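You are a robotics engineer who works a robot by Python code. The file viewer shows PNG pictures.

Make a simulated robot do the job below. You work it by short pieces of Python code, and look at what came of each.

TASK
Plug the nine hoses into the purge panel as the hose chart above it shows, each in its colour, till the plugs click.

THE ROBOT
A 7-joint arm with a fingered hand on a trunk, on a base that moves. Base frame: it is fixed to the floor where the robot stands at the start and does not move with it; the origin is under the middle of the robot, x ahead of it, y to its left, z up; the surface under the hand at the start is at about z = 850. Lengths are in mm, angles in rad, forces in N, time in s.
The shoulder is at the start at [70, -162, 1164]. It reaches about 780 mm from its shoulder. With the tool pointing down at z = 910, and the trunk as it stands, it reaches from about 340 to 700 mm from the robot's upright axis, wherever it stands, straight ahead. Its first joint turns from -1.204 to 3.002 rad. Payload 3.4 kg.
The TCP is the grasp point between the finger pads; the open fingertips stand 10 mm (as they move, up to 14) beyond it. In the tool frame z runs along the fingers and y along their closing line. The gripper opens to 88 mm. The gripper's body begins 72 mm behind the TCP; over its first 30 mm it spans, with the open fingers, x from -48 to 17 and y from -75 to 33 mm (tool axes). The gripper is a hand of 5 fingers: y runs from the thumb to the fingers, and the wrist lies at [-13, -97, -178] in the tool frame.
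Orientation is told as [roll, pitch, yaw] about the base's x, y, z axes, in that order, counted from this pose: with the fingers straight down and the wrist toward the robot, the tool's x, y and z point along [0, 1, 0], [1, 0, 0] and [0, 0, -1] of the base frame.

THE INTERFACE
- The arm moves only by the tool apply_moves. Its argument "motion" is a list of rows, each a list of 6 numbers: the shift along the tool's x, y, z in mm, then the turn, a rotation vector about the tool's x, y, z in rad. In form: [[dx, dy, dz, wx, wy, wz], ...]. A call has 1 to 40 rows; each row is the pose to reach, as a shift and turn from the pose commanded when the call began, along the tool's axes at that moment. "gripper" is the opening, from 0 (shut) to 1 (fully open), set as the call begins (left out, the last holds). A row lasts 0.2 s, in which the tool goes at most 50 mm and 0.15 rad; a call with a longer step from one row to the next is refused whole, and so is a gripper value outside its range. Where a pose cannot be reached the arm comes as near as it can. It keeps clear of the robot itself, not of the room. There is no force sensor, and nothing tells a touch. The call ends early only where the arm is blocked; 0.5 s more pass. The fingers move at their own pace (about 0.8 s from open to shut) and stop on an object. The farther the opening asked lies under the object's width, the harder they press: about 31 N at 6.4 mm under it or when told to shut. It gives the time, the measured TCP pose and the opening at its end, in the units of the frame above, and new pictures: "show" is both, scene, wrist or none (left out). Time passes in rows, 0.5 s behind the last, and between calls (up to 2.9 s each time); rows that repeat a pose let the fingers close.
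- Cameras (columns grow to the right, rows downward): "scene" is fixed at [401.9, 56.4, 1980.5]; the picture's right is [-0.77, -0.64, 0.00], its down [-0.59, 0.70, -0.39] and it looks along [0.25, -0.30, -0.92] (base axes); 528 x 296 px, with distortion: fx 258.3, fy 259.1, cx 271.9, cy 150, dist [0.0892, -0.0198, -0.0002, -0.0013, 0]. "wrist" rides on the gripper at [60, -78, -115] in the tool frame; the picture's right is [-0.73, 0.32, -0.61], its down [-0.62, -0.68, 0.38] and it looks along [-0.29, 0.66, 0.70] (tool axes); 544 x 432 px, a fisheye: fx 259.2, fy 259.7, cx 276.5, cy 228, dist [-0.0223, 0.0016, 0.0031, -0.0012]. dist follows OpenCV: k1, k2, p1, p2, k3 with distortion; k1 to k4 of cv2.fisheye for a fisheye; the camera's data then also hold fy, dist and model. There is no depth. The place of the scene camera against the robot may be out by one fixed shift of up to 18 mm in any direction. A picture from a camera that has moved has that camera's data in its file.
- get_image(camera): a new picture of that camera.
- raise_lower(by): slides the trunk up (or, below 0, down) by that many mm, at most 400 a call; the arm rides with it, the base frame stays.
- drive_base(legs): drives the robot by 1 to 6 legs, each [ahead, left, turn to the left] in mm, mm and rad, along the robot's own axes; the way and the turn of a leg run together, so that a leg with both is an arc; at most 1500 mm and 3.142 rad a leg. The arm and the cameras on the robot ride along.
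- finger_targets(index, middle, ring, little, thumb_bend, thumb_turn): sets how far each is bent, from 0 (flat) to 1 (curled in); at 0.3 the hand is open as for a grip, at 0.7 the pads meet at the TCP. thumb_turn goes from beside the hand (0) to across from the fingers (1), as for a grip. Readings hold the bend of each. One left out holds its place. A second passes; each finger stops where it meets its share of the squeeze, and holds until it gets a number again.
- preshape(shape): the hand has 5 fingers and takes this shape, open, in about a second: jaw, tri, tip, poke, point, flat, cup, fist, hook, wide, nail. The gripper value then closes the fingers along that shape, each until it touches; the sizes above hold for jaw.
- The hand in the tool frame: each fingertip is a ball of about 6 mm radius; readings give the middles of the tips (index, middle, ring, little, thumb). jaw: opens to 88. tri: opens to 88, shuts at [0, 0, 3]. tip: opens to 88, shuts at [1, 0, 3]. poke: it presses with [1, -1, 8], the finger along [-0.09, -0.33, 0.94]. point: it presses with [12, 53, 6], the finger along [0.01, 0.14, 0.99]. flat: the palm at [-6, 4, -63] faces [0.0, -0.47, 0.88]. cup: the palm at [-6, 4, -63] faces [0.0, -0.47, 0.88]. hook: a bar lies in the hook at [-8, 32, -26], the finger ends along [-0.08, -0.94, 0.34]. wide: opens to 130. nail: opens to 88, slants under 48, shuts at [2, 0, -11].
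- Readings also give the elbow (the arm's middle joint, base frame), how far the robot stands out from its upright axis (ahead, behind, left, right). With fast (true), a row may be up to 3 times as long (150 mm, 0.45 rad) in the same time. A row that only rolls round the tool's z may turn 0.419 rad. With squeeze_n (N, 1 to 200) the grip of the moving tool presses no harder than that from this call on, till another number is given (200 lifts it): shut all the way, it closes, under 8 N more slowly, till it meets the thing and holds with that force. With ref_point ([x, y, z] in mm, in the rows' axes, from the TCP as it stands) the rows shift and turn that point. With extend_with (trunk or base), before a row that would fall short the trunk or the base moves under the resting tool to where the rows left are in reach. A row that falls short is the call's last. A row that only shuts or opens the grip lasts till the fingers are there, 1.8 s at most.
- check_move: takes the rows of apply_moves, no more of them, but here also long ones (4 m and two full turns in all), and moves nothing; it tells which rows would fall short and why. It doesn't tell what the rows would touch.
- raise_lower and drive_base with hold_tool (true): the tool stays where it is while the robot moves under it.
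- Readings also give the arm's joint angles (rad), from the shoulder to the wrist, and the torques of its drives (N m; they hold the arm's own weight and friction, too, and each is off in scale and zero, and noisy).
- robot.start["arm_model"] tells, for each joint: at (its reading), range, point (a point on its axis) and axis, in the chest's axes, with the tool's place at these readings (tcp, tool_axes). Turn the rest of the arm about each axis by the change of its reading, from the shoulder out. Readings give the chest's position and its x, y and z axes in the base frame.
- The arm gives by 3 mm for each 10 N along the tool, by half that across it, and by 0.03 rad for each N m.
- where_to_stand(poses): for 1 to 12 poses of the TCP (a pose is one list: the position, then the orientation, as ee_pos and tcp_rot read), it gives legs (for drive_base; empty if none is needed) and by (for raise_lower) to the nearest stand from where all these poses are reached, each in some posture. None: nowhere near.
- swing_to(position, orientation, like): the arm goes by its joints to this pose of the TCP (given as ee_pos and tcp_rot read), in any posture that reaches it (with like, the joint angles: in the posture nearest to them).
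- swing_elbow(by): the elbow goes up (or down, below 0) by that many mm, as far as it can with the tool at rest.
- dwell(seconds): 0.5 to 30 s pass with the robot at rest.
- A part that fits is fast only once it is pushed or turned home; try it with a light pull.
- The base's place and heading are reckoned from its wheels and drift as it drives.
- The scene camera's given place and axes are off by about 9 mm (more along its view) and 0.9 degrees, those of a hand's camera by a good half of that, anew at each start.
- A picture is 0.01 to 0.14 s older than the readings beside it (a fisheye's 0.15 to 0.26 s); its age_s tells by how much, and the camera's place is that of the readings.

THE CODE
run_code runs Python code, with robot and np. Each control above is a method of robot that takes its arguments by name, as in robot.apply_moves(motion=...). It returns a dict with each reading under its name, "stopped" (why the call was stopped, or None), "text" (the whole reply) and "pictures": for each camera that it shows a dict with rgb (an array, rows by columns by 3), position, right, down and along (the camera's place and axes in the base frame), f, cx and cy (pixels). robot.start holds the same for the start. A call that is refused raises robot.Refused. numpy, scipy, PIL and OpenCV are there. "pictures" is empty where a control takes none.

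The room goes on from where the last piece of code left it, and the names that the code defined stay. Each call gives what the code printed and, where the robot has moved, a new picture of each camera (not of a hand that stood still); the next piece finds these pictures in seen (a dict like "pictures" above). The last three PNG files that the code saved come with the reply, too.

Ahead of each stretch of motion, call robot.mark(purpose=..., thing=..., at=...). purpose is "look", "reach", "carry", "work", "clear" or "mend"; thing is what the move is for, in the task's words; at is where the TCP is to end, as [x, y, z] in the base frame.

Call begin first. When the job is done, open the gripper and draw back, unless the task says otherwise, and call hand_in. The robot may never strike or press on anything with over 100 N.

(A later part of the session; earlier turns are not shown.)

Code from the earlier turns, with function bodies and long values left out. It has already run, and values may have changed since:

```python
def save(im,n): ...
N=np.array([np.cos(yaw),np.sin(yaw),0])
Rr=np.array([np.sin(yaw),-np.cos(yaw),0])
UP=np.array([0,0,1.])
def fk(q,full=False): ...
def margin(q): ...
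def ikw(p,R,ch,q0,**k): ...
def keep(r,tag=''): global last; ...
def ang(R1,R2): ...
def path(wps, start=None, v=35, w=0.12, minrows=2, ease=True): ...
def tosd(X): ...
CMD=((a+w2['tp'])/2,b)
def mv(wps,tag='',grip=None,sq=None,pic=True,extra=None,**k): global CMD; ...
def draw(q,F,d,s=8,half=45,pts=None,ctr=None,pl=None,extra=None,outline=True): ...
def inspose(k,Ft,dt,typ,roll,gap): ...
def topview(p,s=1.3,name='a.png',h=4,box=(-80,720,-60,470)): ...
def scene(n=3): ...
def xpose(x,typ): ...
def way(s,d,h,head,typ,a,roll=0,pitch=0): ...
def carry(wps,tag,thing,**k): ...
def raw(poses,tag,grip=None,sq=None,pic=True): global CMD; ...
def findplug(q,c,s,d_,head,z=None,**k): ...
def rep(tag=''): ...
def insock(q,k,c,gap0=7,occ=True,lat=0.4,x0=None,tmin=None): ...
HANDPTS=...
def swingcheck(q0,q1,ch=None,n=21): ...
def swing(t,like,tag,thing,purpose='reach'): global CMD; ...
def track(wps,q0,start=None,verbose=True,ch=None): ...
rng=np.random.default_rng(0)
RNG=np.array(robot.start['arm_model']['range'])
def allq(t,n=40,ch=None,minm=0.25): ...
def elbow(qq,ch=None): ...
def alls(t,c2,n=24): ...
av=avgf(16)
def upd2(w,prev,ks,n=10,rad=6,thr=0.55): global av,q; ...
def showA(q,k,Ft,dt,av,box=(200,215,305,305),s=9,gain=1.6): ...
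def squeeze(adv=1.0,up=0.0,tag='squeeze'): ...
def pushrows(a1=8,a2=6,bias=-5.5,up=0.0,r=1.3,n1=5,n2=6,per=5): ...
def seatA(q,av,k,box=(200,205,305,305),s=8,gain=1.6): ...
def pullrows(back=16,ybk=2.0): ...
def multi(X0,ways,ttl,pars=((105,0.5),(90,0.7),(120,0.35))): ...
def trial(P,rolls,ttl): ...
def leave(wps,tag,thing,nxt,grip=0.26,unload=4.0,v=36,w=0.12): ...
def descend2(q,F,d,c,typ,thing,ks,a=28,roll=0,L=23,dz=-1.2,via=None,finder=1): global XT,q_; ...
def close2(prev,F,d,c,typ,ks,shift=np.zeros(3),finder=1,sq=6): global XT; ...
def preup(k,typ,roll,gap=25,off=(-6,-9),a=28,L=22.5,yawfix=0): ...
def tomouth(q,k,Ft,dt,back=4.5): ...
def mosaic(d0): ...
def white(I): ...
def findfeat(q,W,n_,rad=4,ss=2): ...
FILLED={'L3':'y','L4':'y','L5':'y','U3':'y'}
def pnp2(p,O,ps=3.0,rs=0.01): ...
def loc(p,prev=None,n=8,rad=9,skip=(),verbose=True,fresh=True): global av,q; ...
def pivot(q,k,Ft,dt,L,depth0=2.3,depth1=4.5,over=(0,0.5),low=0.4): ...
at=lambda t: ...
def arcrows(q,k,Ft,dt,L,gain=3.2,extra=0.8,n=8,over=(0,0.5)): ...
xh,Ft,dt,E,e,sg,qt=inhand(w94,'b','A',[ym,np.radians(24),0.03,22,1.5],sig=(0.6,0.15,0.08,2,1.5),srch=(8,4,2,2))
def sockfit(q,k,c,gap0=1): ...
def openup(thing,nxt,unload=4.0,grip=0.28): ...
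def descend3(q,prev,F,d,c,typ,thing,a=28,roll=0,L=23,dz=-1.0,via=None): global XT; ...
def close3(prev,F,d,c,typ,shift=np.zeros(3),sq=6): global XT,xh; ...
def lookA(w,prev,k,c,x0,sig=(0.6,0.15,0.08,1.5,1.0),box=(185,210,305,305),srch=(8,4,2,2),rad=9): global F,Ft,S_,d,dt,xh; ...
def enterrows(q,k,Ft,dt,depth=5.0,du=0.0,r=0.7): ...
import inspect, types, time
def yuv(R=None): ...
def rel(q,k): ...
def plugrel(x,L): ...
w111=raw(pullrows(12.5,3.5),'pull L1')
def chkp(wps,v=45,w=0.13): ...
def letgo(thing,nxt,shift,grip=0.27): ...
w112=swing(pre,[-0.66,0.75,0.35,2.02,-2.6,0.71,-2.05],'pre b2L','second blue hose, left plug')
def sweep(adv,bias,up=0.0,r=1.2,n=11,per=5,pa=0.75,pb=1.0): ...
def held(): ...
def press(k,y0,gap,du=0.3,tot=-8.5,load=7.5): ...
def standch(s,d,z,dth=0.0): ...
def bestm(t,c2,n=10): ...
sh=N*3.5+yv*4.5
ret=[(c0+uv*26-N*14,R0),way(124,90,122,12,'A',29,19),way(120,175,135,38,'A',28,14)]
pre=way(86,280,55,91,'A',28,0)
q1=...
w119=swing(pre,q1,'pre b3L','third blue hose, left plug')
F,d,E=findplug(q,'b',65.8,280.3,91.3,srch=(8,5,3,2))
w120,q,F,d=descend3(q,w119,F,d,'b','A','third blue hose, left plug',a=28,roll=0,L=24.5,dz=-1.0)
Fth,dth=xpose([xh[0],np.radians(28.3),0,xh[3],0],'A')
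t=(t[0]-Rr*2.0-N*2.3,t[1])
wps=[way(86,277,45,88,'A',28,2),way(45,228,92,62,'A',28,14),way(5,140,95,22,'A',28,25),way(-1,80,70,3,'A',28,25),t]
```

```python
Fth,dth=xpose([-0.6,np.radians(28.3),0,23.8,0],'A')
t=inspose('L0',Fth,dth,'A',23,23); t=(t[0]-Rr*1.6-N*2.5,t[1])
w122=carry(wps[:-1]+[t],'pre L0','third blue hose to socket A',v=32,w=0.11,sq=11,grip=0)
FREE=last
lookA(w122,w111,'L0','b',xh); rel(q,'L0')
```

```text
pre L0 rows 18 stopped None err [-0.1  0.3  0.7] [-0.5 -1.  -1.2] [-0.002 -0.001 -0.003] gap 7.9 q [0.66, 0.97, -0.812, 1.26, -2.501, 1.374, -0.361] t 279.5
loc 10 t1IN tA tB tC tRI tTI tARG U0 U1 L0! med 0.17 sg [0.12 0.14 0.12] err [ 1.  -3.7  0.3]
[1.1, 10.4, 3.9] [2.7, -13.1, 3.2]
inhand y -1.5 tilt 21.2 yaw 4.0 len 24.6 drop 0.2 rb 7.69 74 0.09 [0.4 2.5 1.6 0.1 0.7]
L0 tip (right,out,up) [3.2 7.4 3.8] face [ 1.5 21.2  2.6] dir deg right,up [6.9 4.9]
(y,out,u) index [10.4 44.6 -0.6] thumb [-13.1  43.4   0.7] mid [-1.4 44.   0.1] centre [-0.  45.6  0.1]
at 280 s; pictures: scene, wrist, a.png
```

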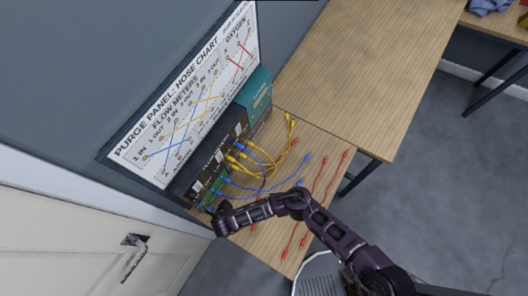

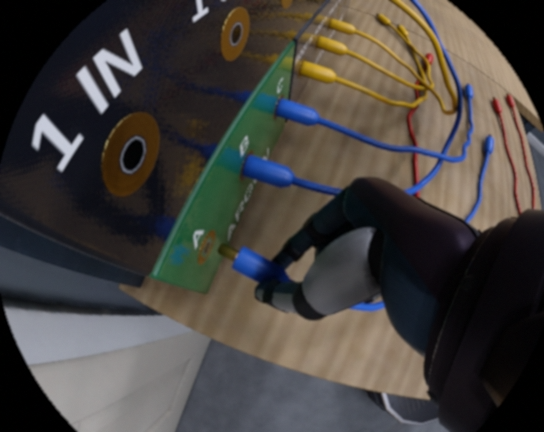

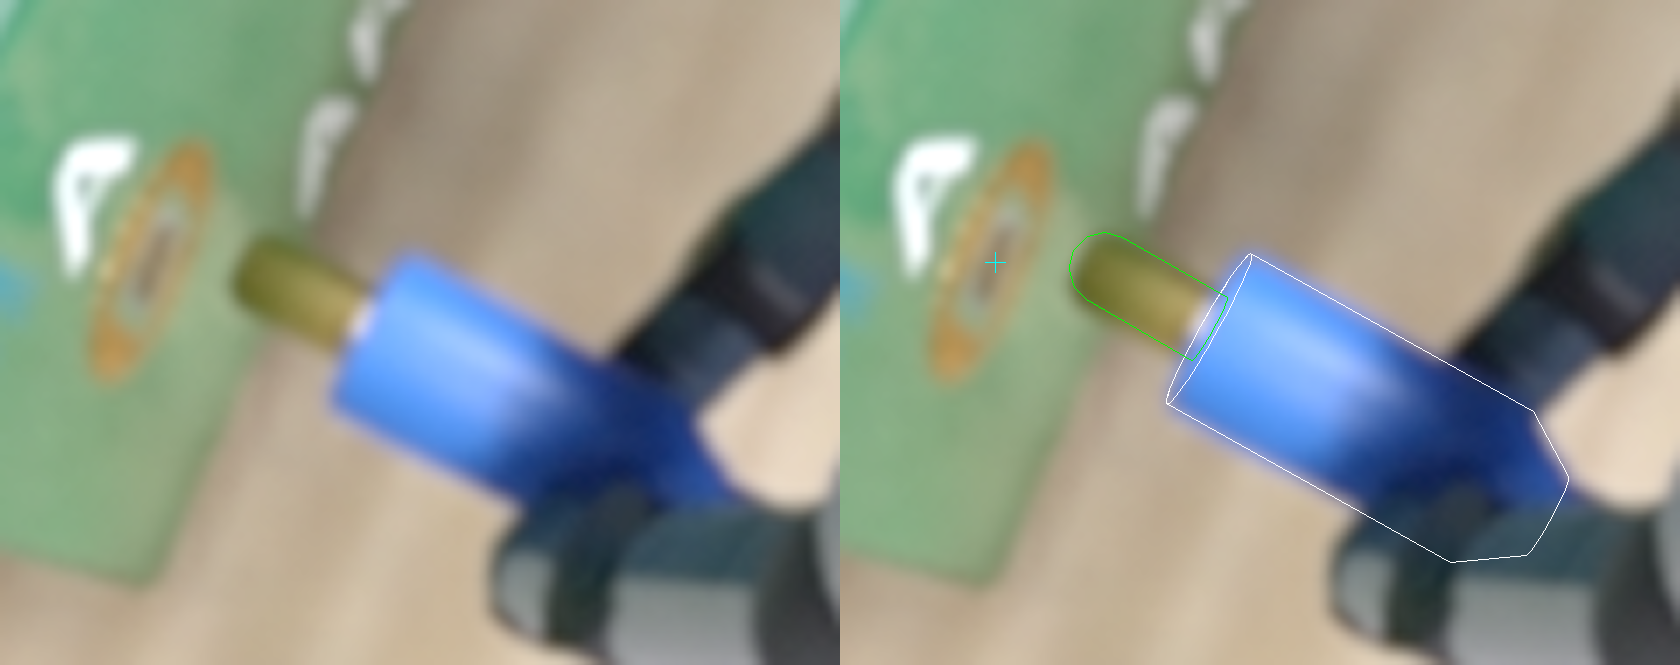

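```python
robot.mark(purpose='work',thing='blue plug into socket A',at=[float(v) for v in CMD[0]+N*26])
w123=raw(enterrows(q,'L0',Ft,dt,depth=5.0),'enter L0'); rep()
FILLED['L0']='b'
q=loc(w123,w122); rel(q,'L0'); x,im=insock(q,'L0','b',9); seatA(q,av,'L0'); plugrel(x,24)
```

```text
enter L0 rows 5 stopped None err s,d,h [ 0.3 -0.1 -0.4] [ 2.  -0.1 -1. ] gap 7.2 t 281.0
     idx [-0.4, 10.3, 3.9] thumb [1.3, -12.8, 3.5] F push,right,up [6.7 3.8 2.3]
loc 7 tA tB tC tRI tTI tARG U0 med 0.14 sg [0.2  0.18 0.29] err [ 2.1 -3.3 -1.1]
(y,out,u) index [10.3 33.7 -6.9] thumb [-12.8  32.2  -5.7] mid [-1.2 32.9 -6.3] centre [ 0.  33.3 -5.5]
L0 gap 10.3 deg right,up [ 5.7 10.5] lat [ 0.  -0.   7.8] 69 0.06
plug axis at len 24 y,out,u [-0.7 34.3 -7.1]
at 281 s; pictures: scene, wrist, a.png
```

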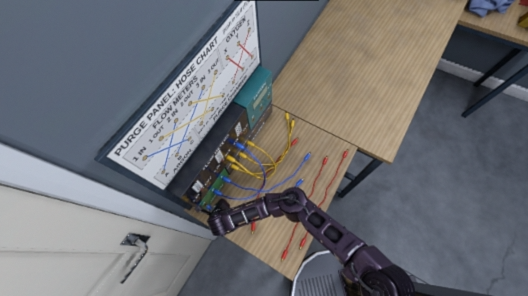

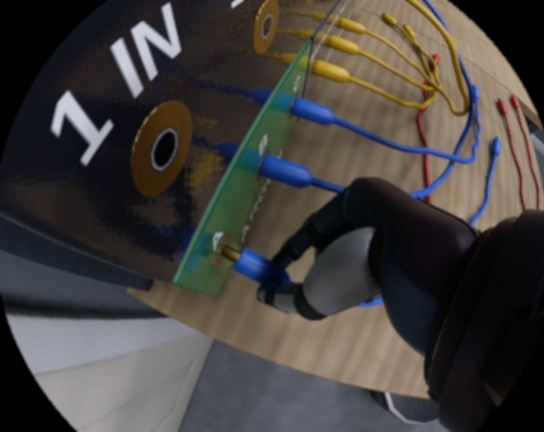

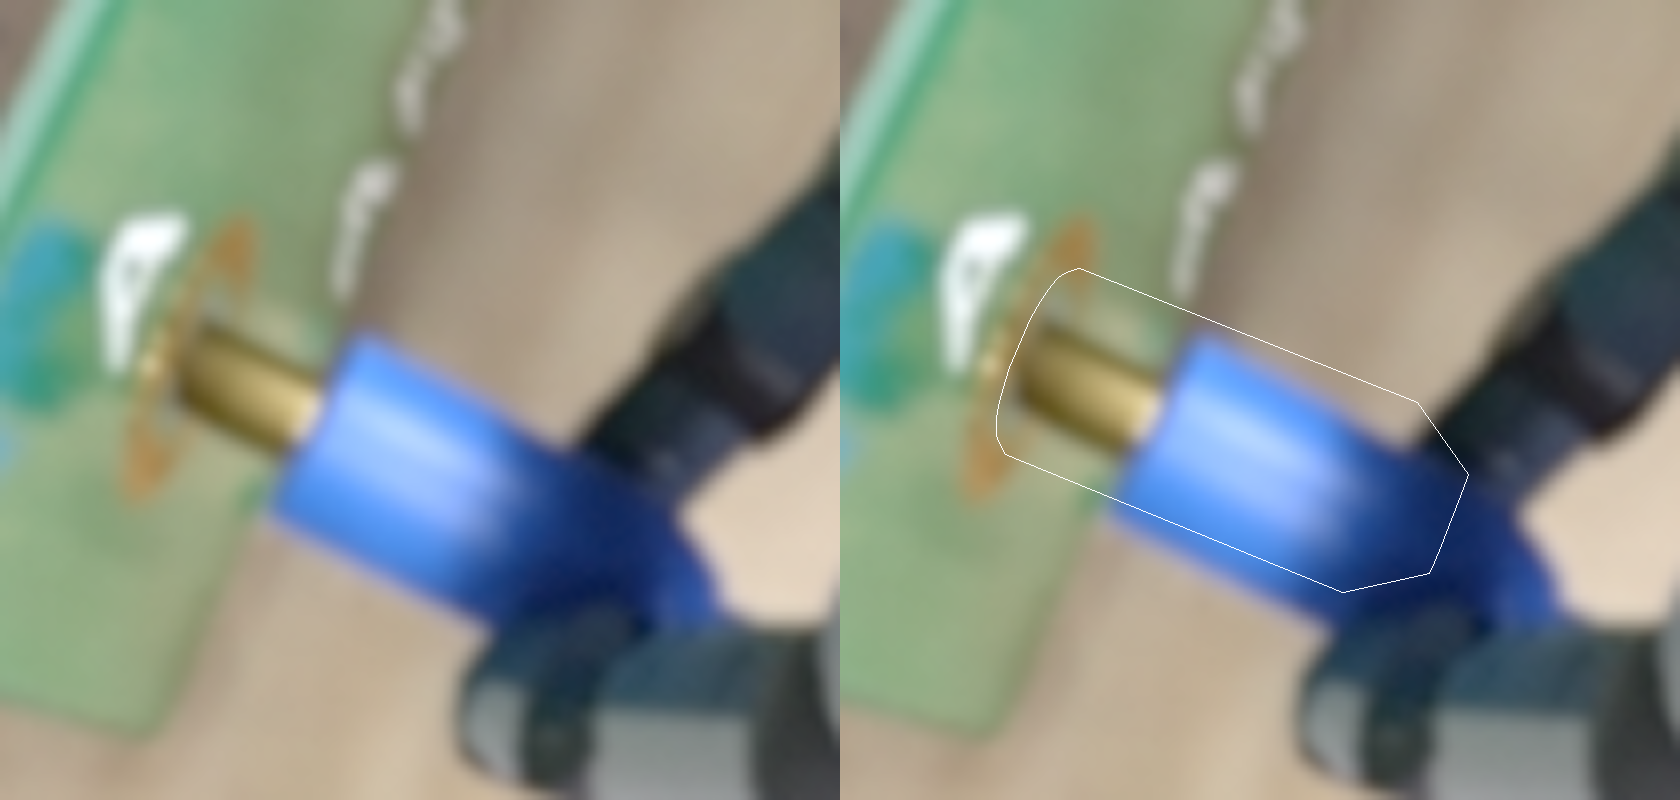

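```python
yv,uv=yuv(); c0,R0=CMD[0].copy(),CMD[1].copy()
w124=raw([(c0+uv*6.3*u+N*2.6*u**1.3-yv*0.3*u,R0) for u in (0.2,0.45,0.7,0.9,1.0)],'square L0'); rep()
q=loc(w124,w123); o=rel(q,'L0'); x,im=insock(q,'L0','b',8); seatA(q,av,'L0'); plugrel(x,24)
```

```text
square L0 rows 5 stopped None err s,d,h [ 0.4  2.1 -0. ] [-0.1  3.2 -1.2] gap 9.7 t 282.6
     idx [1.2, 9.6, 2.8] thumb [1.0, -12.5, 1.5] F push,right,up [8.2 3.8 1.2]
loc 5 tA tB tTI U0 U1 med 0.06 sg [0.17 0.19 0.16] err [ 2.2 -1.7 -0.8]
(y,out,u) index [ 9.4 31.8  1.5] thumb [-12.7  32.4   2.5] mid [-1.7 32.1  2. ] centre [-0.2 32.3  1.1]
L0 gap 9.1 deg right,up [ 0.9 -0.1] lat [0.2 0.1 7.8] 67 0.07
plug axis at len 24 y,out,u [-0.4 33.1 -0. ]
at 283 s; pictures: scene, wrist, a.png
```

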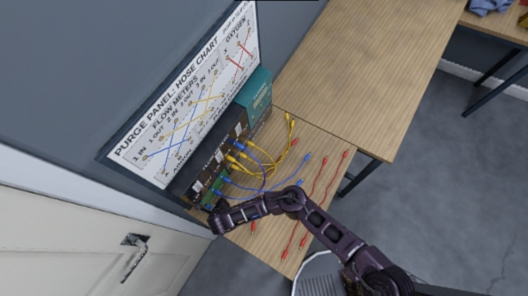

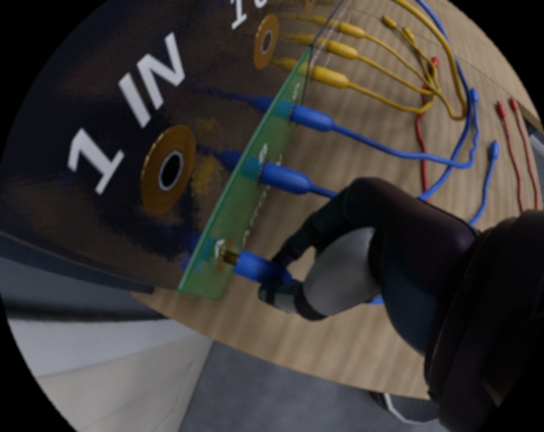

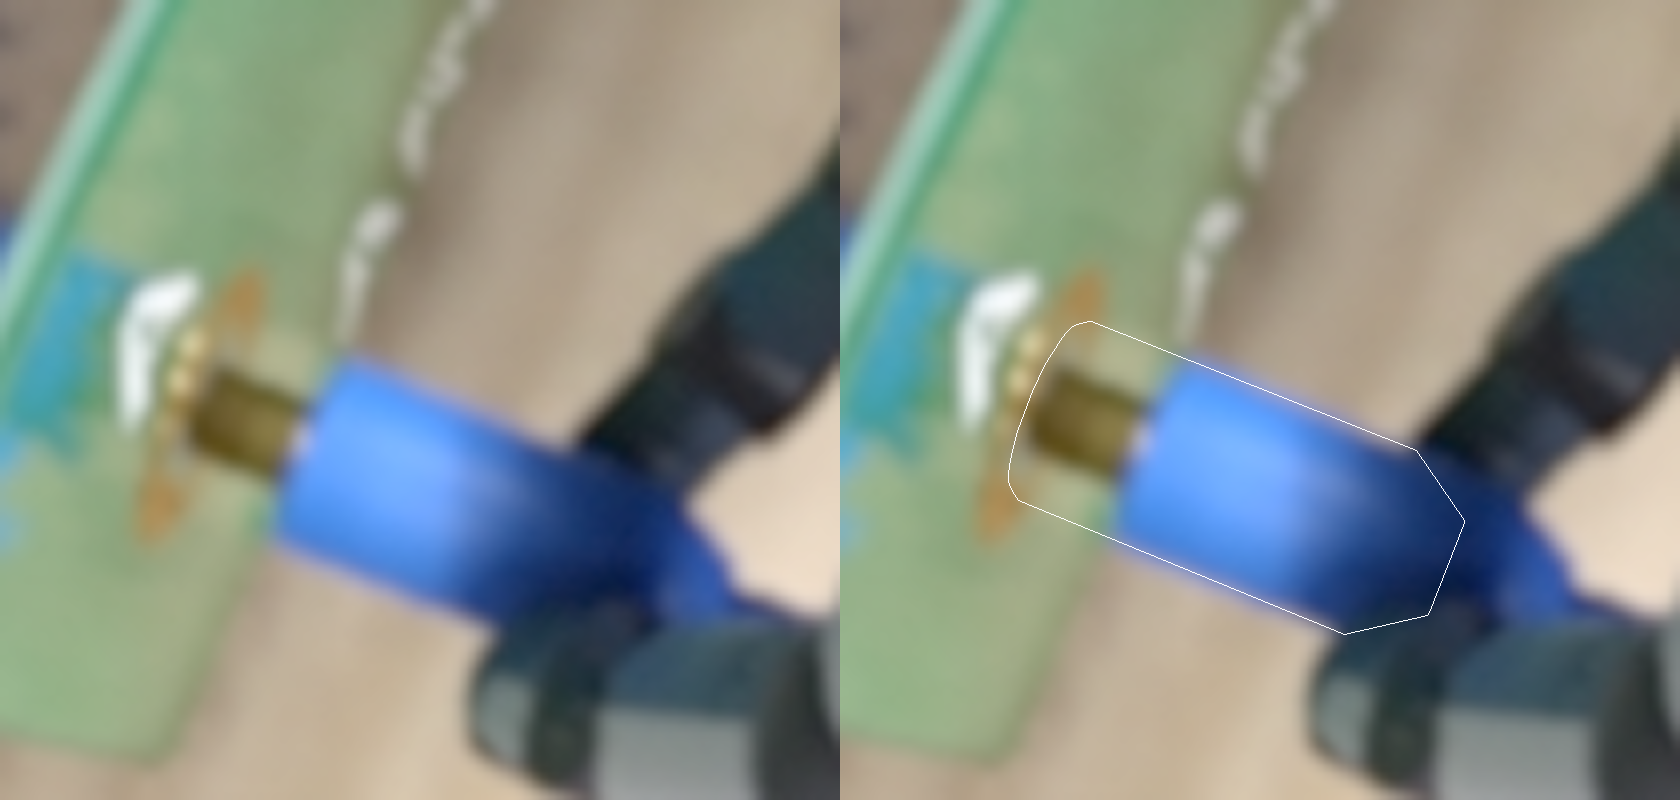

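```python
w125=press('L0',-0.2,8.3,du=-0.4)
q=loc(w125,w124); rel(q,'L0'); x,im=insock(q,'L0','b',2); seatA(q,av,'L0'); plugrel(x,23)
```

```text
firm rows 4 stopped None err s,d,h [1.3 0.7 0.2] None gap 8.6 t 283.5
     idx [0.6, 8.7, 3.4] thumb [1.0, -12.5, 1.5] F push,right,up [10.6  3.6  1.5]
squeeze rows 3 stopped None err s,d,h [1.6 2.2 0.3] None gap 7.4 t 284.4
     idx [0.0, 12.0, 4.0] thumb [0.8, -8.6, 1.2] F push,right,up [12.6  5.   1.3]
push L0 rows 11 stopped None err s,d,h [2.3 4.3 0.8] [4.1 6.3 0.5] gap 9.3 t 286.9
     idx [0.0, 15.1, 3.3] thumb [-0.4, -6.2, 0.3] F push,right,up [17.8  6.7 -1.6]
loc 1 t1IN med 0.0 sg [2.05 1.84 2.54] err [4.  2.9 2.3]
(y,out,u) index [ 7.  21.5  3.7] thumb [-14.3  23.1   6. ] mid [-3.6 22.3  4.8] centre [-8.1 21.2  4.3]
L0 gap 0.7 deg right,up [-1.7  1.8] lat [-0.5  0.   7.9] 57 0.05
plug axis at len 23 y,out,u [ 0.5 23.7 -0.5]
at 287 s; pictures: scene, wrist, a.png
```

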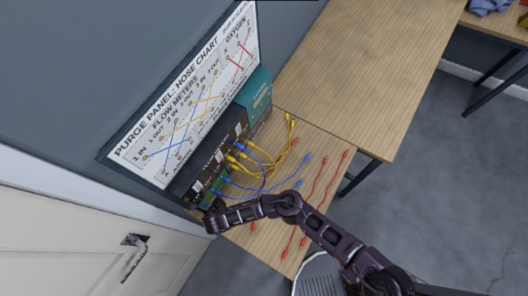

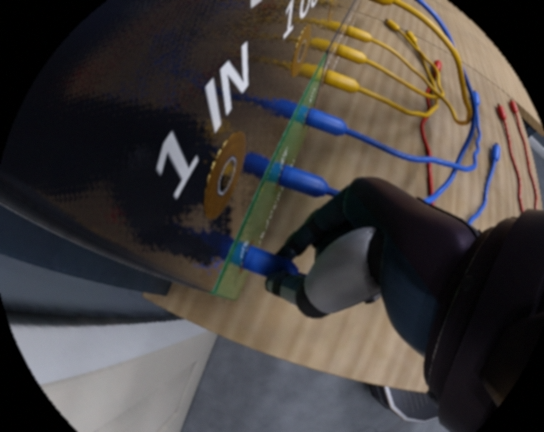

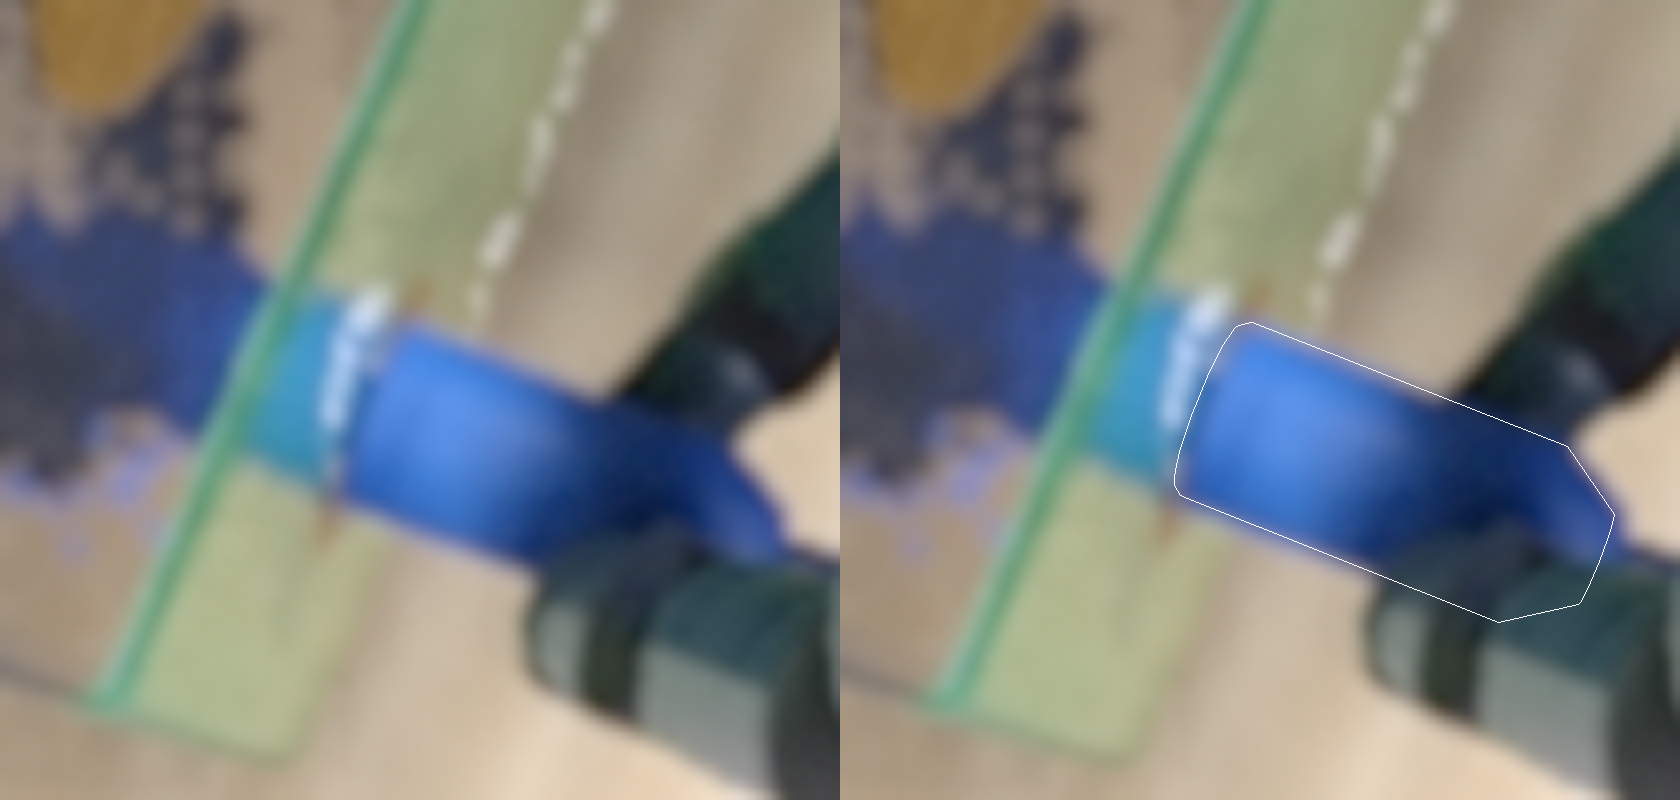

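```python
robot.mark(purpose='work',thing='blue plug in socket A',at=[float(v) for v in CMD[0]-N*13])
w126=raw(pullrows(13,4.5),'pull L0'); rep()
q=loc(w126,w124); rel(q,'L0'); x,im=insock(q,'L0','b',0); seatA(q,av,'L0')
save(topview(scene(),1.6),'b.png')
```

```text
pull L0 rows 3 stopped None err s,d,h [-1.9 -4.2  1.7] [-0.3 -3.  -0.5] gap 10.1 t 288.0
     idx [-0.1, 14.0, 3.6] thumb [2.1, -6.5, 0.8] F push,right,up [-2.5  0.5  2.5]
loc 5 t1IN tA tB U0 U1 med 0.2 sg [0.23 0.26 0.21] err [-0.5 -7.2  0.9]
(y,out,u) index [ 6.8 24.1  0.1] thumb [-13.7  23.6   3.7] mid [-3.5 23.8  1.9] centre [-7.2 24.   1.2]
L0 gap 0.0 deg right,up [0.7 2.9] lat [-0.9  0.   7.9] 64 0.08
at 288 s; pictures: scene, wrist, a.png, b.png
```

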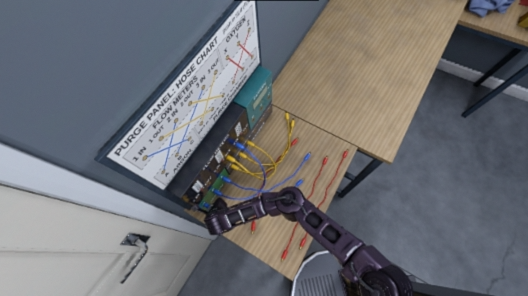

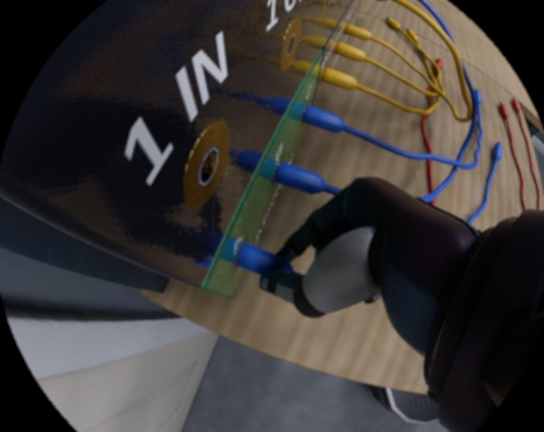

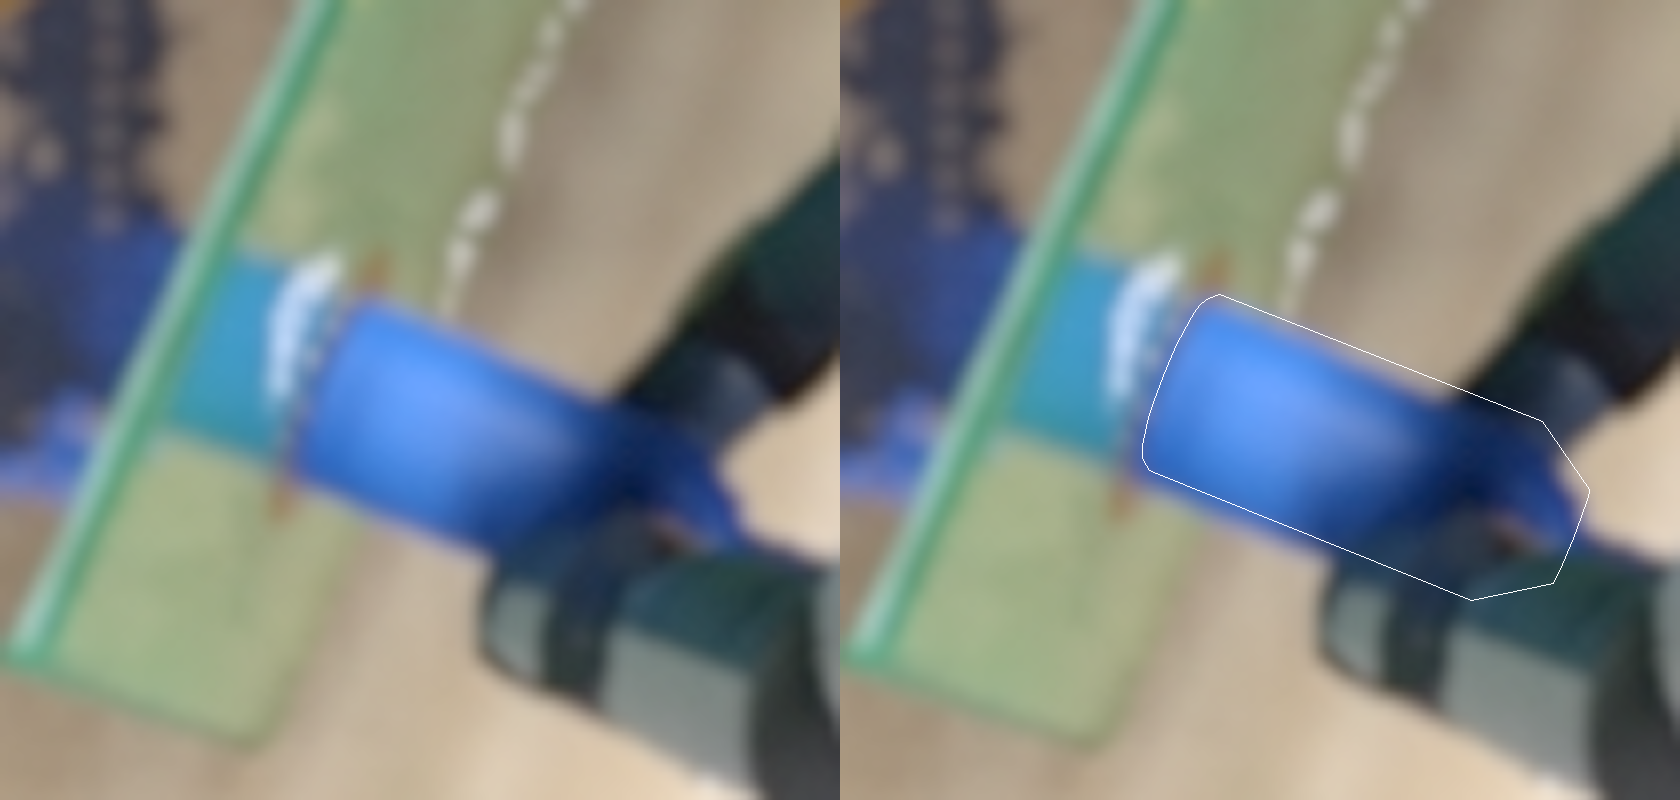

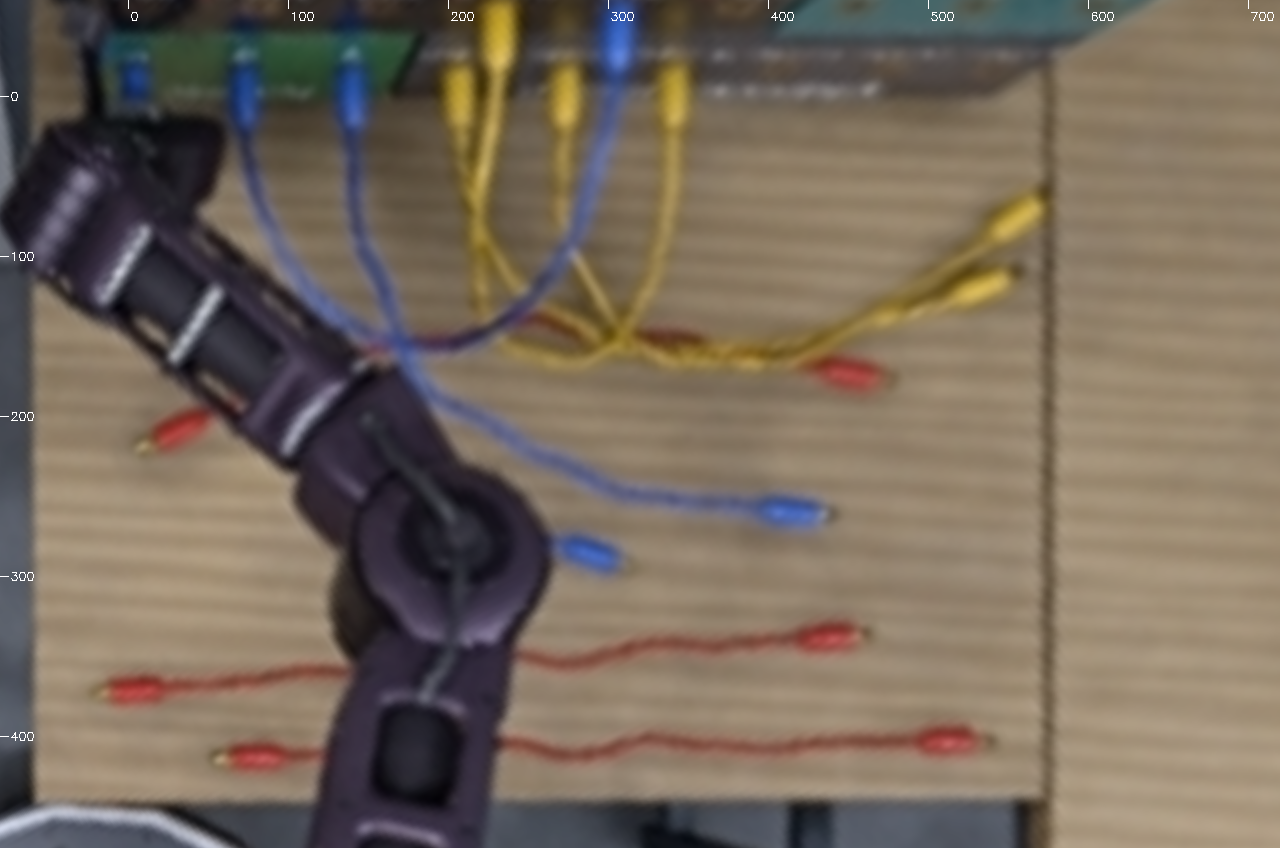

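```python
AB=46
def wB(s,d,h,hd_,roll=0,a=None): return way(s,d,h,hd_,'B',a or AB,roll)
JOBS={'b3':[(287,284,8,-108,0),(275,272,50,-100,0),(230,215,130,-65,-4),(165,130,175,-20,-8),(129,70,160,-2,-8),(129,45,148,0,-8),(129,14,163,0,-8)],
'b2':[(411,260,8,-95,0),(395,252,50,-90,0),(300,215,130,-60,-4),(150,170,195,-20,-8),(30,110,185,0,-8),(0,45,148,0,-8),(0,14,163,0,-8)],
'y1':[(549,79,8,-60,0),(535,88,55,-58,0),(430,150,150,-45,-4),(280,170,215,-20,-8),(110,120,200,0,-8),(64.5,45,148,0,-8),(64.5,14,163,0,-8)],
'y2':[(527,118,8,-75,0),(515,122,55,-70,0),(430,130,140,-40,-4),(345,100,175,-10,-8),(322.5,45,148,0,-8),(322.5,14,163,0,-8)]}
def evaljob(J,c2,n=7):
    W=[wB(*a) for a in J]; best=(-9,None,None)
    for q0 in allq(W[0],n=n,ch=c2,minm=0.15):
        if abs(q0[2])>2.3 or q0[0]>2.0: continue
        ps=path(W[1:],start=W[0],v=40,w=0.13,ease=False); qq=q0.copy(); Q=[qq]; worst=0
        for p,R in ps:
            qq,e,er=ikw(p,R,c2,qq,wreg=0.03,wlim=0.03); Q.append(qq); worst=max(worst,e+er*100)
            if worst>3: break
        Q=np.array(Q); st=np.abs(np.diff(Q,axis=0)).max()
        sc=min(min(margin(a) for a in Q),0.75-st) if worst<3 else -1
        if sc>best[0]: best=(sc,Q,st)
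    return best
t0=time.time(); RS={}
for st in ((-24,752,1287),(-24,752,1180),(96,707,1198),(96,707,1100),(96,752,1198),(180,720,1198)):
    c2=standch(*st); print(st)
    for k,J in JOBS.items():
        sc,Q,s_=evaljob(J,c2); RS[(st,k)]=(sc,Q)
        print('   ',k,round(sc,2),'' if Q is None else (Q[0].round(2).tolist(),Q[-1].round(2).tolist(),round(s_,2),round(np.abs(Q[:,5]).min(),2)))
    if time.time()-t0>45: break
print(time.time()-t0)
```

```text
(-24, 752, 1287)
    b3 0.0 ([0.78, -0.09, 1.98, 1.8, -0.36, -0.44, -1.43], [0.04, 0.99, 0.45, 1.21, 1.36, -1.02, -1.84], np.float64(0.36), np.float64(0.44))
    b2 0.03 ([0.25, 0.16, 1.71, 1.54, -0.05, -0.7, -1.31], [0.28, 0.94, 0.06, 1.37, 1.1, -0.92, -1.43], np.float64(0.2), np.float64(0.7))
    y1 -9 
    y2 -9 
(-24, 752, 1180)
    b3 0.0 ([-0.85, 2.07, -0.54, 2.12, -2.5, 1.23, -0.99], [-0.32, 2.04, -0.54, 1.32, -2.66, -0.47, -2.78], np.float64(0.41), np.float64(0.01))
    b2 0.27 ([1.65, 2.2, -2.3, 1.86, 0.13, -1.07, 0.96], [-0.62, 2.22, -0.21, 1.48, 0.85, 0.22, 0.2], np.float64(0.27), np.float64(0.03))
    y1 -9 
    y2 -1 ([-0.65, 1.07, 0.8, 0.7, 1.12, -0.35, -0.89], [0.67, 1.39, 0.22, 0.29, 1.52, -1.4, -2.49], np.float64(1.33), np.float64(0.35))
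(96, 707, 1198)
    b3 -9 
    b2 -1 ([-0.13, -0.08, 1.15, 2.21, -0.32, -1.19, -0.6], [1.61, 0.07, 2.02, 2.51, -0.28, -1.41, -2.92], np.float64(0.96), np.float64(1.19))
    y1 0.14 ([-0.95, 0.96, 0.78, 1.2, 0.82, -0.28, -0.46], [-0.79, 1.84, 0.47, 1.72, 1.16, -0.4, -0.48], np.float64(0.23), np.float64(0.28))
    y2 0.32 ([1.02, 1.81, -2.11, 1.51, -0.14, -0.63, 1.54], [0.95, 1.86, -1.36, 1.39, -0.53, 0.56, 0.93], np.float64(0.21), np.float64(0.04))
(96, 707, 1100)
    b3 -9 
    b2 -9 
    y1 0.0 ([-0.69, 0.82, 1.23, 1.41, 0.86, -0.83, -0.94], [-0.79, 1.77, 0.86, 1.7, 1.42, -0.76, -0.78], np.float64(0.17), np.float64(0.76))
    y2 0.2 ([1.88, 0.8, 2.0, 1.7, 2.67, 0.94, 0.09], [2.57, 0.69, 1.95, 1.37, 1.37, 1.16, -0.03], np.float64(0.2), np.float64(0.94))
(96, 752, 1198)
    b3 -9 
    b2 -1 ([-0.19, 0.11, 0.99, 2.07, -0.36, -1.26, -0.39], [1.8, -0.16, 1.82, 2.38, -0.67, -1.41, -3.0], np.float64(0.6), np.float64(1.26))
    y1 0.18 ([-0.72, 1.09, 0.59, 0.95, 1.13, -0.24, -0.76], [-0.96, 1.94, 0.57, 1.47, 1.59, -0.31, -0.87], np.float64(0.41), np.float64(0.24))
    y2 0.32 ([-0.19, 0.62, 1.09, 1.32, 0.25, -0.81, -0.81], [-0.48, 1.34, 0.71, 1.11, 1.87, -0.97, -1.95], np.float64(0.25), np.float64(0.81))
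(180, 720, 1198)
    b3 -9 
    b2 -1 ([-0.01, -0.21, 0.95, 2.25, -0.61, -1.21, -0.53], [0.5, -0.32, 1.1, 2.51, -0.42, -1.41, -1.46], np.float64(0.32), np.float64(1.21))
    y1 0.09 ([-0.7, 0.84, 0.76, 1.46, 0.44, -0.59, -0.3], [-0.94, 2.21, 0.42, 1.58, 0.95, -0.26, 0.06], np.float64(0.19), np.float64(0.26))
    y2 0.41 ([1.16, 1.76, -2.08, 1.69, 0.06, -0.87, 1.28], [-0.02, 1.96, -0.67, 1.52, 0.17, 0.3, 0.53], np.float64(0.24), np.float64(0.02))
19.112095594406128
at 288 s; pictures: none, as the robot has not moved
```

```python
def family(t,c2,n=26):
    out=[]
    for i in range(n):
        q0=RNG[:,0]+(RNG[:,1]-RNG[:,0])*rng.uniform(0.08,0.92,7); q0[0]=rng.uniform(-0.9,1.6); q0[2]=rng.uniform(-2.1,2.0)
        q0,e,er=ikw(t[0],t[1],c2,q0,wreg=0.01,wlim=0.01)
        if e<0.5 and er<0.005 and margin(q0)>0.12 and q0[0]<2.0 and all(np.abs(q0-o).max()>0.25 for o in out): out.append(q0)
    return out
def trk(W,q0,c2):
    ps=path(W[1:],start=W[0],v=40,w=0.13,ease=False); qq=q0.copy(); Q=[qq]
    for p,R in ps:
        qq,e,er=ikw(p,R,c2,qq,wreg=0.03,wlim=0.03); Q.append(qq)
        if e+er*100>3: return -1,np.array(Q),9
    Q=np.array(Q); st=np.abs(np.diff(Q,axis=0)).max(); return min(min(margin(a) for a in Q),0.8-st),Q,st
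def evaljob(J,c2,n=26,top=2):
    W=[wB(*a) for a in J]; res=[trk(W,q0,c2) for q0 in family(W[0],c2,n)]
    return sorted([r for r in res if r[0]>-1],key=lambda r:-r[0])[:top]
JOBS['b3']=[(287,284,8,-108,0),(277,274,50,-102,0),(235,225,125,-68,-4),(170,140,180,-22,-8),(130,75,165,-2,-8),(129,45,148,0,-8),(129,14,163,0,-8)]
JOBS['b2']=[(411,260,8,-95,0),(397,254,50,-90,0),(300,235,125,-62,-4),(150,220,160,-28,-8),(40,160,180,-6,-8),(2,85,168,0,-8),(0,45,148,0,-8),(0,14,163,0,-8)]
JOBS['y1']=[(549,79,8,-60,0),(530,95,55,-60,0),(420,195,120,-50,-4),(270,225,150,-25,-8),(140,195,175,-8,-8),(72,105,182,0,-8),(64.5,45,148,0,-8),(64.5,14,163,0,-8)]
t0=time.time()
for st in ((-24,752,1287),(-24,752,1200),(-24,752,1380),(-24,830,1287),(50,800,1250)):
    c2=standch(*st); print(st)
    for k in ('b3','b2'):
        for sc,Q,s_ in evaljob(JOBS[k],c2):
            print('   ',k,round(sc,2),Q[0].round(2).tolist(),Q[-1].round(2).tolist(),round(float(s_),2),round(float(np.abs(Q[:,5]).min()),2),elbow(Q[0],c2),elbow(Q[-1],c2))
    if time.time()-t0>50: break
print(time.time()-t0)
```

```text
(-24, 752, 1287)
    b3 0.13 [-0.12, 0.0, 0.96, 1.8, -0.68, -1.1, -0.06] [-0.02, 1.07, 0.37, 1.21, 1.47, -0.92, -1.82] 0.24 0.87 [ 81. 594. 129.] [241. 395. 298.]
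    b3 0.05 [0.27, -0.16, 1.4, 1.8, -0.73, -0.78, -0.52] [0.01, 1.03, 0.41, 1.21, 1.42, -0.97, -1.83] 0.23 0.78 [-23. 543. 141.] [235. 395. 289.]
    b2 0.21 [-0.13, 0.18, 1.32, 1.54, -0.16, -0.75, -0.65] [0.28, 1.0, -0.02, 1.37, 1.15, -0.85, -1.39] 0.22 0.75 [134. 562. 141.] [197. 367. 287.]
    b2 0.21 [-0.33, 0.26, 1.12, 1.54, -0.19, -0.79, -0.3] [0.28, 1.02, -0.05, 1.37, 1.17, -0.83, -1.38] 0.23 0.77 [182. 588. 158.] [200. 366. 291.]
(-24, 752, 1200)
    b3 0.0 [0.6, -0.15, 1.6, 2.07, 2.53, 0.86, 2.1] [2.17, 0.69, 2.24, 1.31, 1.68, 1.06, -0.13] 0.49 0.86 [-77. 475.  94.] [ 80. 307. 463.]
    b3 0.0 [0.33, -0.12, 1.36, 2.07, 2.49, 1.05, 2.4] [2.17, 0.69, 2.24, 1.31, 1.68, 1.06, -0.13] 0.5 1.05 [-27. 522.  59.] [ 80. 307. 463.]
    b2 0.1 [-0.46, 0.34, 1.14, 1.81, -0.04, -1.08, -0.31] [-0.87, 1.78, 0.56, 1.47, 1.75, -0.38, -1.17] 0.36 0.38 [220. 596.  92.] [224. 340. 384.]
    b2 0.1 [1.35, 2.0, -2.32, 1.81, 0.1, -1.03, 1.34] [-0.66, 2.13, -0.1, 1.47, 0.6, 0.15, 0.36] 0.28 0.01 [340. 487. 356.] [168. 330. 461.]
(-24, 752, 1380)
    b3 0.33 [0.05, -0.05, 1.17, 1.4, -0.95, -0.7, 0.09] [0.1, 0.94, 0.22, 0.95, 1.57, -0.8, -2.12] 0.41 0.52 [ 39. 567. 222.] [210. 393. 359.]
    b3 0.22 [0.48, -0.09, 1.8, 1.4, -0.92, -0.28, -0.54] [0.18, 0.81, 0.48, 0.95, 1.28, -0.97, -2.16] 0.27 0.28 [-41. 491. 253.] [184. 395. 335.]
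    b2 0.43 [-0.06, 0.23, 1.34, 1.1, -0.34, -0.37, -0.51] [0.28, 0.78, 0.06, 1.14, 1.12, -0.76, -1.69] 0.24 0.37 [130. 538. 237.] [157. 384. 330.]
    b2 0.4 [0.06, 0.21, 1.53, 1.1, -0.19, -0.34, -0.89] [0.3, 0.67, 0.25, 1.14, 0.99, -0.88, -1.78] 0.24 0.34 [108. 519. 236.] [134. 391. 312.]
(-24, 830, 1287)
    b3 0.11 [-0.15, 0.37, 0.64, 1.51, -0.55, -1.28, 0.26] [0.95, 0.97, 0.03, 0.26, 1.29, -1.03, -2.4] 0.56 0.86 [159. 601. 157.] [137. 385. 361.]
    b2 0.31 [-0.0, 0.39, 1.22, 1.24, -0.3, -0.7, -0.51] [0.79, 0.83, -0.09, 0.73, 1.16, -0.92, -1.88] 0.32 0.7 [149. 572. 162.] [108. 396. 311.]
    b2 0.26 [0.66, 1.45, -2.0, 1.24, 0.25, -0.78, 1.75] [0.91, 1.0, -0.74, 0.73, 1.67, -0.71, -1.84] 0.54 0.33 [259. 450. 383.] [134. 389. 344.]
(50, 800, 1250)
    b3 0.0 [0.41, -0.2, 1.24, 1.81, 2.14, 0.9, 2.75] [1.71, 0.5, 2.18, 1.05, 2.07, 1.14, 0.1] 0.39 0.9 [ 12. 566. 122.] [ 80. 336. 422.]
    b2 0.25 [0.59, 1.59, -1.73, 1.68, 0.26, -1.13, 1.62] [0.99, 1.06, -0.91, 1.09, 1.36, -0.68, -1.28] 0.29 0.61 [350. 432. 381.] [216. 357. 321.]
    b2 0.25 [0.33, 1.59, -1.47, 1.68, 0.26, -1.13, 1.63] [0.87, 1.0, -0.65, 1.09, 1.24, -0.77, -1.33] 0.37 0.72 [349. 431. 382.] [209. 362. 301.]
27.038223028182983
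at 288 s; pictures: none, as the robot has not moved
```

```python
yv,uv=yuv(); sh=N*3.5+yv*3.5; c0,R0=CMD[0]+sh,CMD[1].copy()
ret=[(c0+uv*26-N*14,R0),way(12,95,120,10,'A',29,21)]
Q=track(ret,last['joint angles'])
for z in (1360,1380,1400):
    c2=standch(-25.8,748.8,z); print(z)
    for k in ('b2','b3'):
        for sc,Q_,s_ in evaljob(JOBS[k],c2,top=2):
            print('   ',k,round(sc,2),Q_[0].round(2).tolist(),Q_[-1].round(2).tolist(),round(float(s_),2),round(float(np.abs(Q_[:,5]).min()),2),elbow(Q_[0],c2),elbow(Q_[-1],c2))
c2=standch(-25.8,748.8,1380)
pre=wB(408,260,50,-95)
q1,e,er=ikw(pre[0],pre[1],c2,[-0.06,0.23,1.34,1.25,-0.34,-0.45,-0.5],wreg=0.03,wlim=0.003); print(q1.round(2),e); swingcheck(Q[-1],q1,c2)
```

```text
end [ 0.94  1.31 -1.3   1.7  -2.31  1.33 -0.22] margin 0.08 max step 0.15 J6 1.3 1.33 err 0.0
1360
    b2 0.37 [-0.01, 0.19, 1.44, 1.22, -0.2, -0.44, -0.76] [0.26, 0.74, 0.19, 1.23, 1.03, -0.88, -1.67] 0.23 0.44 [113. 534. 213.] [152. 387. 302.]
    b2 0.37 [0.36, 1.28, -1.97, 1.22, 0.1, -0.9, 2.12] [1.38, 1.23, -2.11, 1.23, 0.37, 0.06, 0.2] 0.39 0.06 [244. 378. 401.] [180. 313. 473.]
    b3 0.38 [-0.15, 0.04, 0.89, 1.5, -0.79, -0.94, 0.23] [0.02, 0.99, 0.24, 1.04, 1.58, -0.8, -2.03] 0.39 0.55 [ 92. 589. 204.] [224. 394. 349.]
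    b3 0.13 [0.62, -0.07, 1.97, 1.5, -0.48, -0.25, -1.16] [0.15, 0.8, 0.55, 1.04, 1.22, -1.04, -2.09] 0.26 0.25 [-63. 460. 253.] [185. 397. 313.]
1380
    b2 0.42 [-0.04, 0.22, 1.39, 1.11, -0.29, -0.36, -0.61] [0.26, 0.74, 0.14, 1.17, 1.07, -0.81, -1.71] 0.24 0.36 [124. 533. 236.] [151. 387. 322.]
    b2 0.37 [-0.0, 1.22, -1.45, 1.11, 0.03, -0.87, 1.96] [1.2, 1.21, -1.93, 1.17, 0.29, 0.07, 0.23] 0.37 0.05 [256. 404. 398.] [176. 315. 473.]
    b3 0.33 [0.05, -0.06, 1.18, 1.41, -0.94, -0.7, 0.09] [0.07, 0.95, 0.23, 0.97, 1.58, -0.8, -2.11] 0.41 0.51 [ 37. 566. 222.] [213. 393. 359.]
    b3 0.25 [0.27, -0.11, 1.51, 1.41, -0.99, -0.48, -0.19] [0.12, 0.85, 0.4, 0.97, 1.39, -0.91, -2.13] 0.27 0.48 [-12. 531. 233.] [195. 395. 341.]
1400
    b2 0.48 [0.03, 0.25, 1.5, 0.97, -0.27, -0.25, -0.76] [0.29, 0.67, 0.21, 1.09, 1.04, -0.82, -1.82] 0.27 0.25 [118. 515. 259.] [133. 390. 331.]
    b2 0.37 [-0.02, 1.13, -1.41, 0.97, 0.02, -0.82, 1.94] [1.01, 1.17, -1.71, 1.09, -0.0, 0.09, 0.45] 0.27 0.03 [248. 413. 394.] [173. 319. 471.]
    b3 0.3 [0.14, -0.06, 1.32, 1.3, -1.07, -0.56, 0.1] [0.12, 0.92, 0.2, 0.88, 1.61, -0.78, -2.21] 0.47 0.43 [ 20. 548. 245.] [202. 390. 373.]
    b3 0.22 [0.52, -0.05, 1.92, 1.3, -0.97, -0.16, -0.56] [0.2, 0.77, 0.51, 0.88, 1.27, -0.97, -2.24] 0.29 0.16 [-39. 474. 277.] [173. 392. 349.]
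[-0.13  0.19  1.3   1.34 -0.24 -0.56 -0.54] 0.012987256743663533
tcp path [[14, 95, 217], [-190, 119, 282], [-231, 84, 422], [-58, -10, 452], [218, 12, 279], [406, 260, 52]] min d -38 min h 49
at 288 s; pictures: none, as the robot has not moved
```

```python
def swingpath(q0,q1,ch,n=17):
    T=[];D=[];H=[]
    for u in np.linspace(0,1,n):
        p,R,ps,ax=fk(np.array(q0)+(np.array(q1)-q0)*u,True); P=tosd((p+HANDPTS@R.T)@ch[1].T+ch[0]); T.append(tosd(ch[1]@p+ch[0])); D.append(P[:,1].min()); H.append(P[:,2].min())
    T=np.array(T); return T,np.array(D),np.array(H)
def trk2(W,q0,c2):
    ps=path(W[1:],start=W[0],v=45,w=0.15,ease=False); qq=np.array(q0,float); m=9
    for p,R in ps:
        qq,e,er=ikw(p,R,c2,qq,wreg=0.03,wlim=0.03); m=min(m,margin(qq))
        if e+er*100>3: return None,-1
    return qq,m
A0=(ret[-1][0]+UP*93,ret[-1][1]); res=[]; t0=time.time()
while time.time()-t0<35:
    M=(rng.uniform(100,420),rng.uniform(220,360),rng.uniform(110,230),rng.uniform(20,110),'A',rng.uniform(-46,28),rng.uniform(-10,35))
    Mp=way(*M); qm,m=trk2([A0,Mp],Q[-1],c2)
    if qm is None or m<0.05: continue
    T,D,H=swingpath(qm,q1,c2); Ln=np.linalg.norm(np.diff(T,axis=0),axis=1).sum()+np.linalg.norm(Mp[0]-A0[0])
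    if D.min()>150 and H.min()>40: res.append((Ln+60*np.abs(qm-q1).max()+60*ang(Mp[1],A0[1]),M,qm,T,D.min(),H.min(),m))
res.sort(key=lambda r:r[0]); print(len(res))
for r in res[:6]: print(round(r[0]),[round(v) if not isinstance(v,str) else v for v in r[1]],r[2].round(2),r[3][::4].round().astype(int).tolist(),round(r[4]),round(r[5]),round(r[6],2))
```

```text
0
at 288 s; pictures: none, as the robot has not moved
```

```python
res=[]; t0=time.time(); nf=0
while time.time()-t0<35:
    M=(rng.uniform(100,480),rng.uniform(200,400),rng.uniform(90,260),rng.uniform(0,120),'A',rng.uniform(-50,40),rng.uniform(-20,50))
    Mp=way(*M); qm,m=trk2([A0,Mp],Q[-1],c2)
    if qm is None: nf+=1; continue
    T,D,H=swingpath(qm,q1,c2); Ln=np.linalg.norm(np.diff(T,axis=0),axis=1).sum()+np.linalg.norm(Mp[0]-A0[0])
    res.append((Ln+60*np.abs(qm-q1).max()+60*ang(Mp[1],A0[1])+5*max(0,150-D.min())+10*max(0,40-H.min()),M,qm,T,D.min(),H.min(),m))
res.sort(key=lambda r:r[0]); print(len(res),nf)
for r in res[:8]: print(round(r[0]),[round(v) if not isinstance(v,str) else v for v in r[1]],r[2].round(2),r[3][::4].round().astype(int).tolist(),round(r[4]),round(r[5]),round(r[6],2))
```

```text
153 88
1989 [358, 270, 98, 109, 'A', 24, 13] [ 0.1   1.3  -2.17  0.51 -1.99 -1.24 -1.54] [[359, 269, 101], [166, 138, 84], [170, 76, 111], [264, 112, 81], [406, 260, 52]] 63 20 0.11
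2233 [474, 347, 136, 46, 'A', 9, 33] [-0.37  1.45 -1.91  0.73 -2.04 -0.97 -0.71] [[476, 346, 138], [265, 197, 56], [231, 104, 97], [307, 122, 98], [406, 260, 52]] 73 -1 0.21
2384 [406, 249, 134, 101, 'A', 11, 14] [ 0.28  1.52 -2.15  0.77 -2.16 -0.93 -1.61] [[407, 248, 136], [126, 93, 123], [104, 16, 192], [246, 60, 147], [406, 260, 52]] -1 49 0.22
2435 [291, 205, 201, 82, 'A', 38, 22] [ 0.26  1.74 -1.71  1.11 -2.44 -0.86 -0.91] [[293, 204, 203], [61, 52, 269], [107, -16, 336], [281, 40, 226], [406, 260, 52]] -35 49 0.26
2481 [193, 209, 222, 96, 'A', 22, 14] [-0.08  1.98 -1.19  1.66 -2.35 -0.37 -1.38] [[194, 208, 224], [-22, 89, 312], [60, -3, 431], [302, 31, 318], [406, 260, 52]] -30 49 0.19
2515 [108, 269, 171, 119, 'A', 24, 12] [-0.02  1.83 -1.11  1.82 -2.56 -0.24 -1.59] [[109, 268, 173], [-88, 140, 306], [21, 18, 444], [290, 34, 327], [406, 260, 52]] -19 49 0.18
2562 [197, 234, 239, 34, 'A', -27, 31] [ 0.2   1.72 -0.74  1.58 -1.54  1.41 -1.77] [[198, 233, 242], [-61, 134, 294], [-20, 16, 436], [256, 9, 338], [406, 260, 52]] -29 49 0.0
2617 [233, 316, 196, 16, 'A', 18, -7] [-0.22  1.83 -1.08  2.38 -2.81  1.41  0.33] [[234, 318, 199], [-11, 290, 143], [-116, 134, 333], [190, 23, 378], [406, 260, 52]] 8 49 0.0
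at 288 s; pictures: none, as the robot has not moved
```

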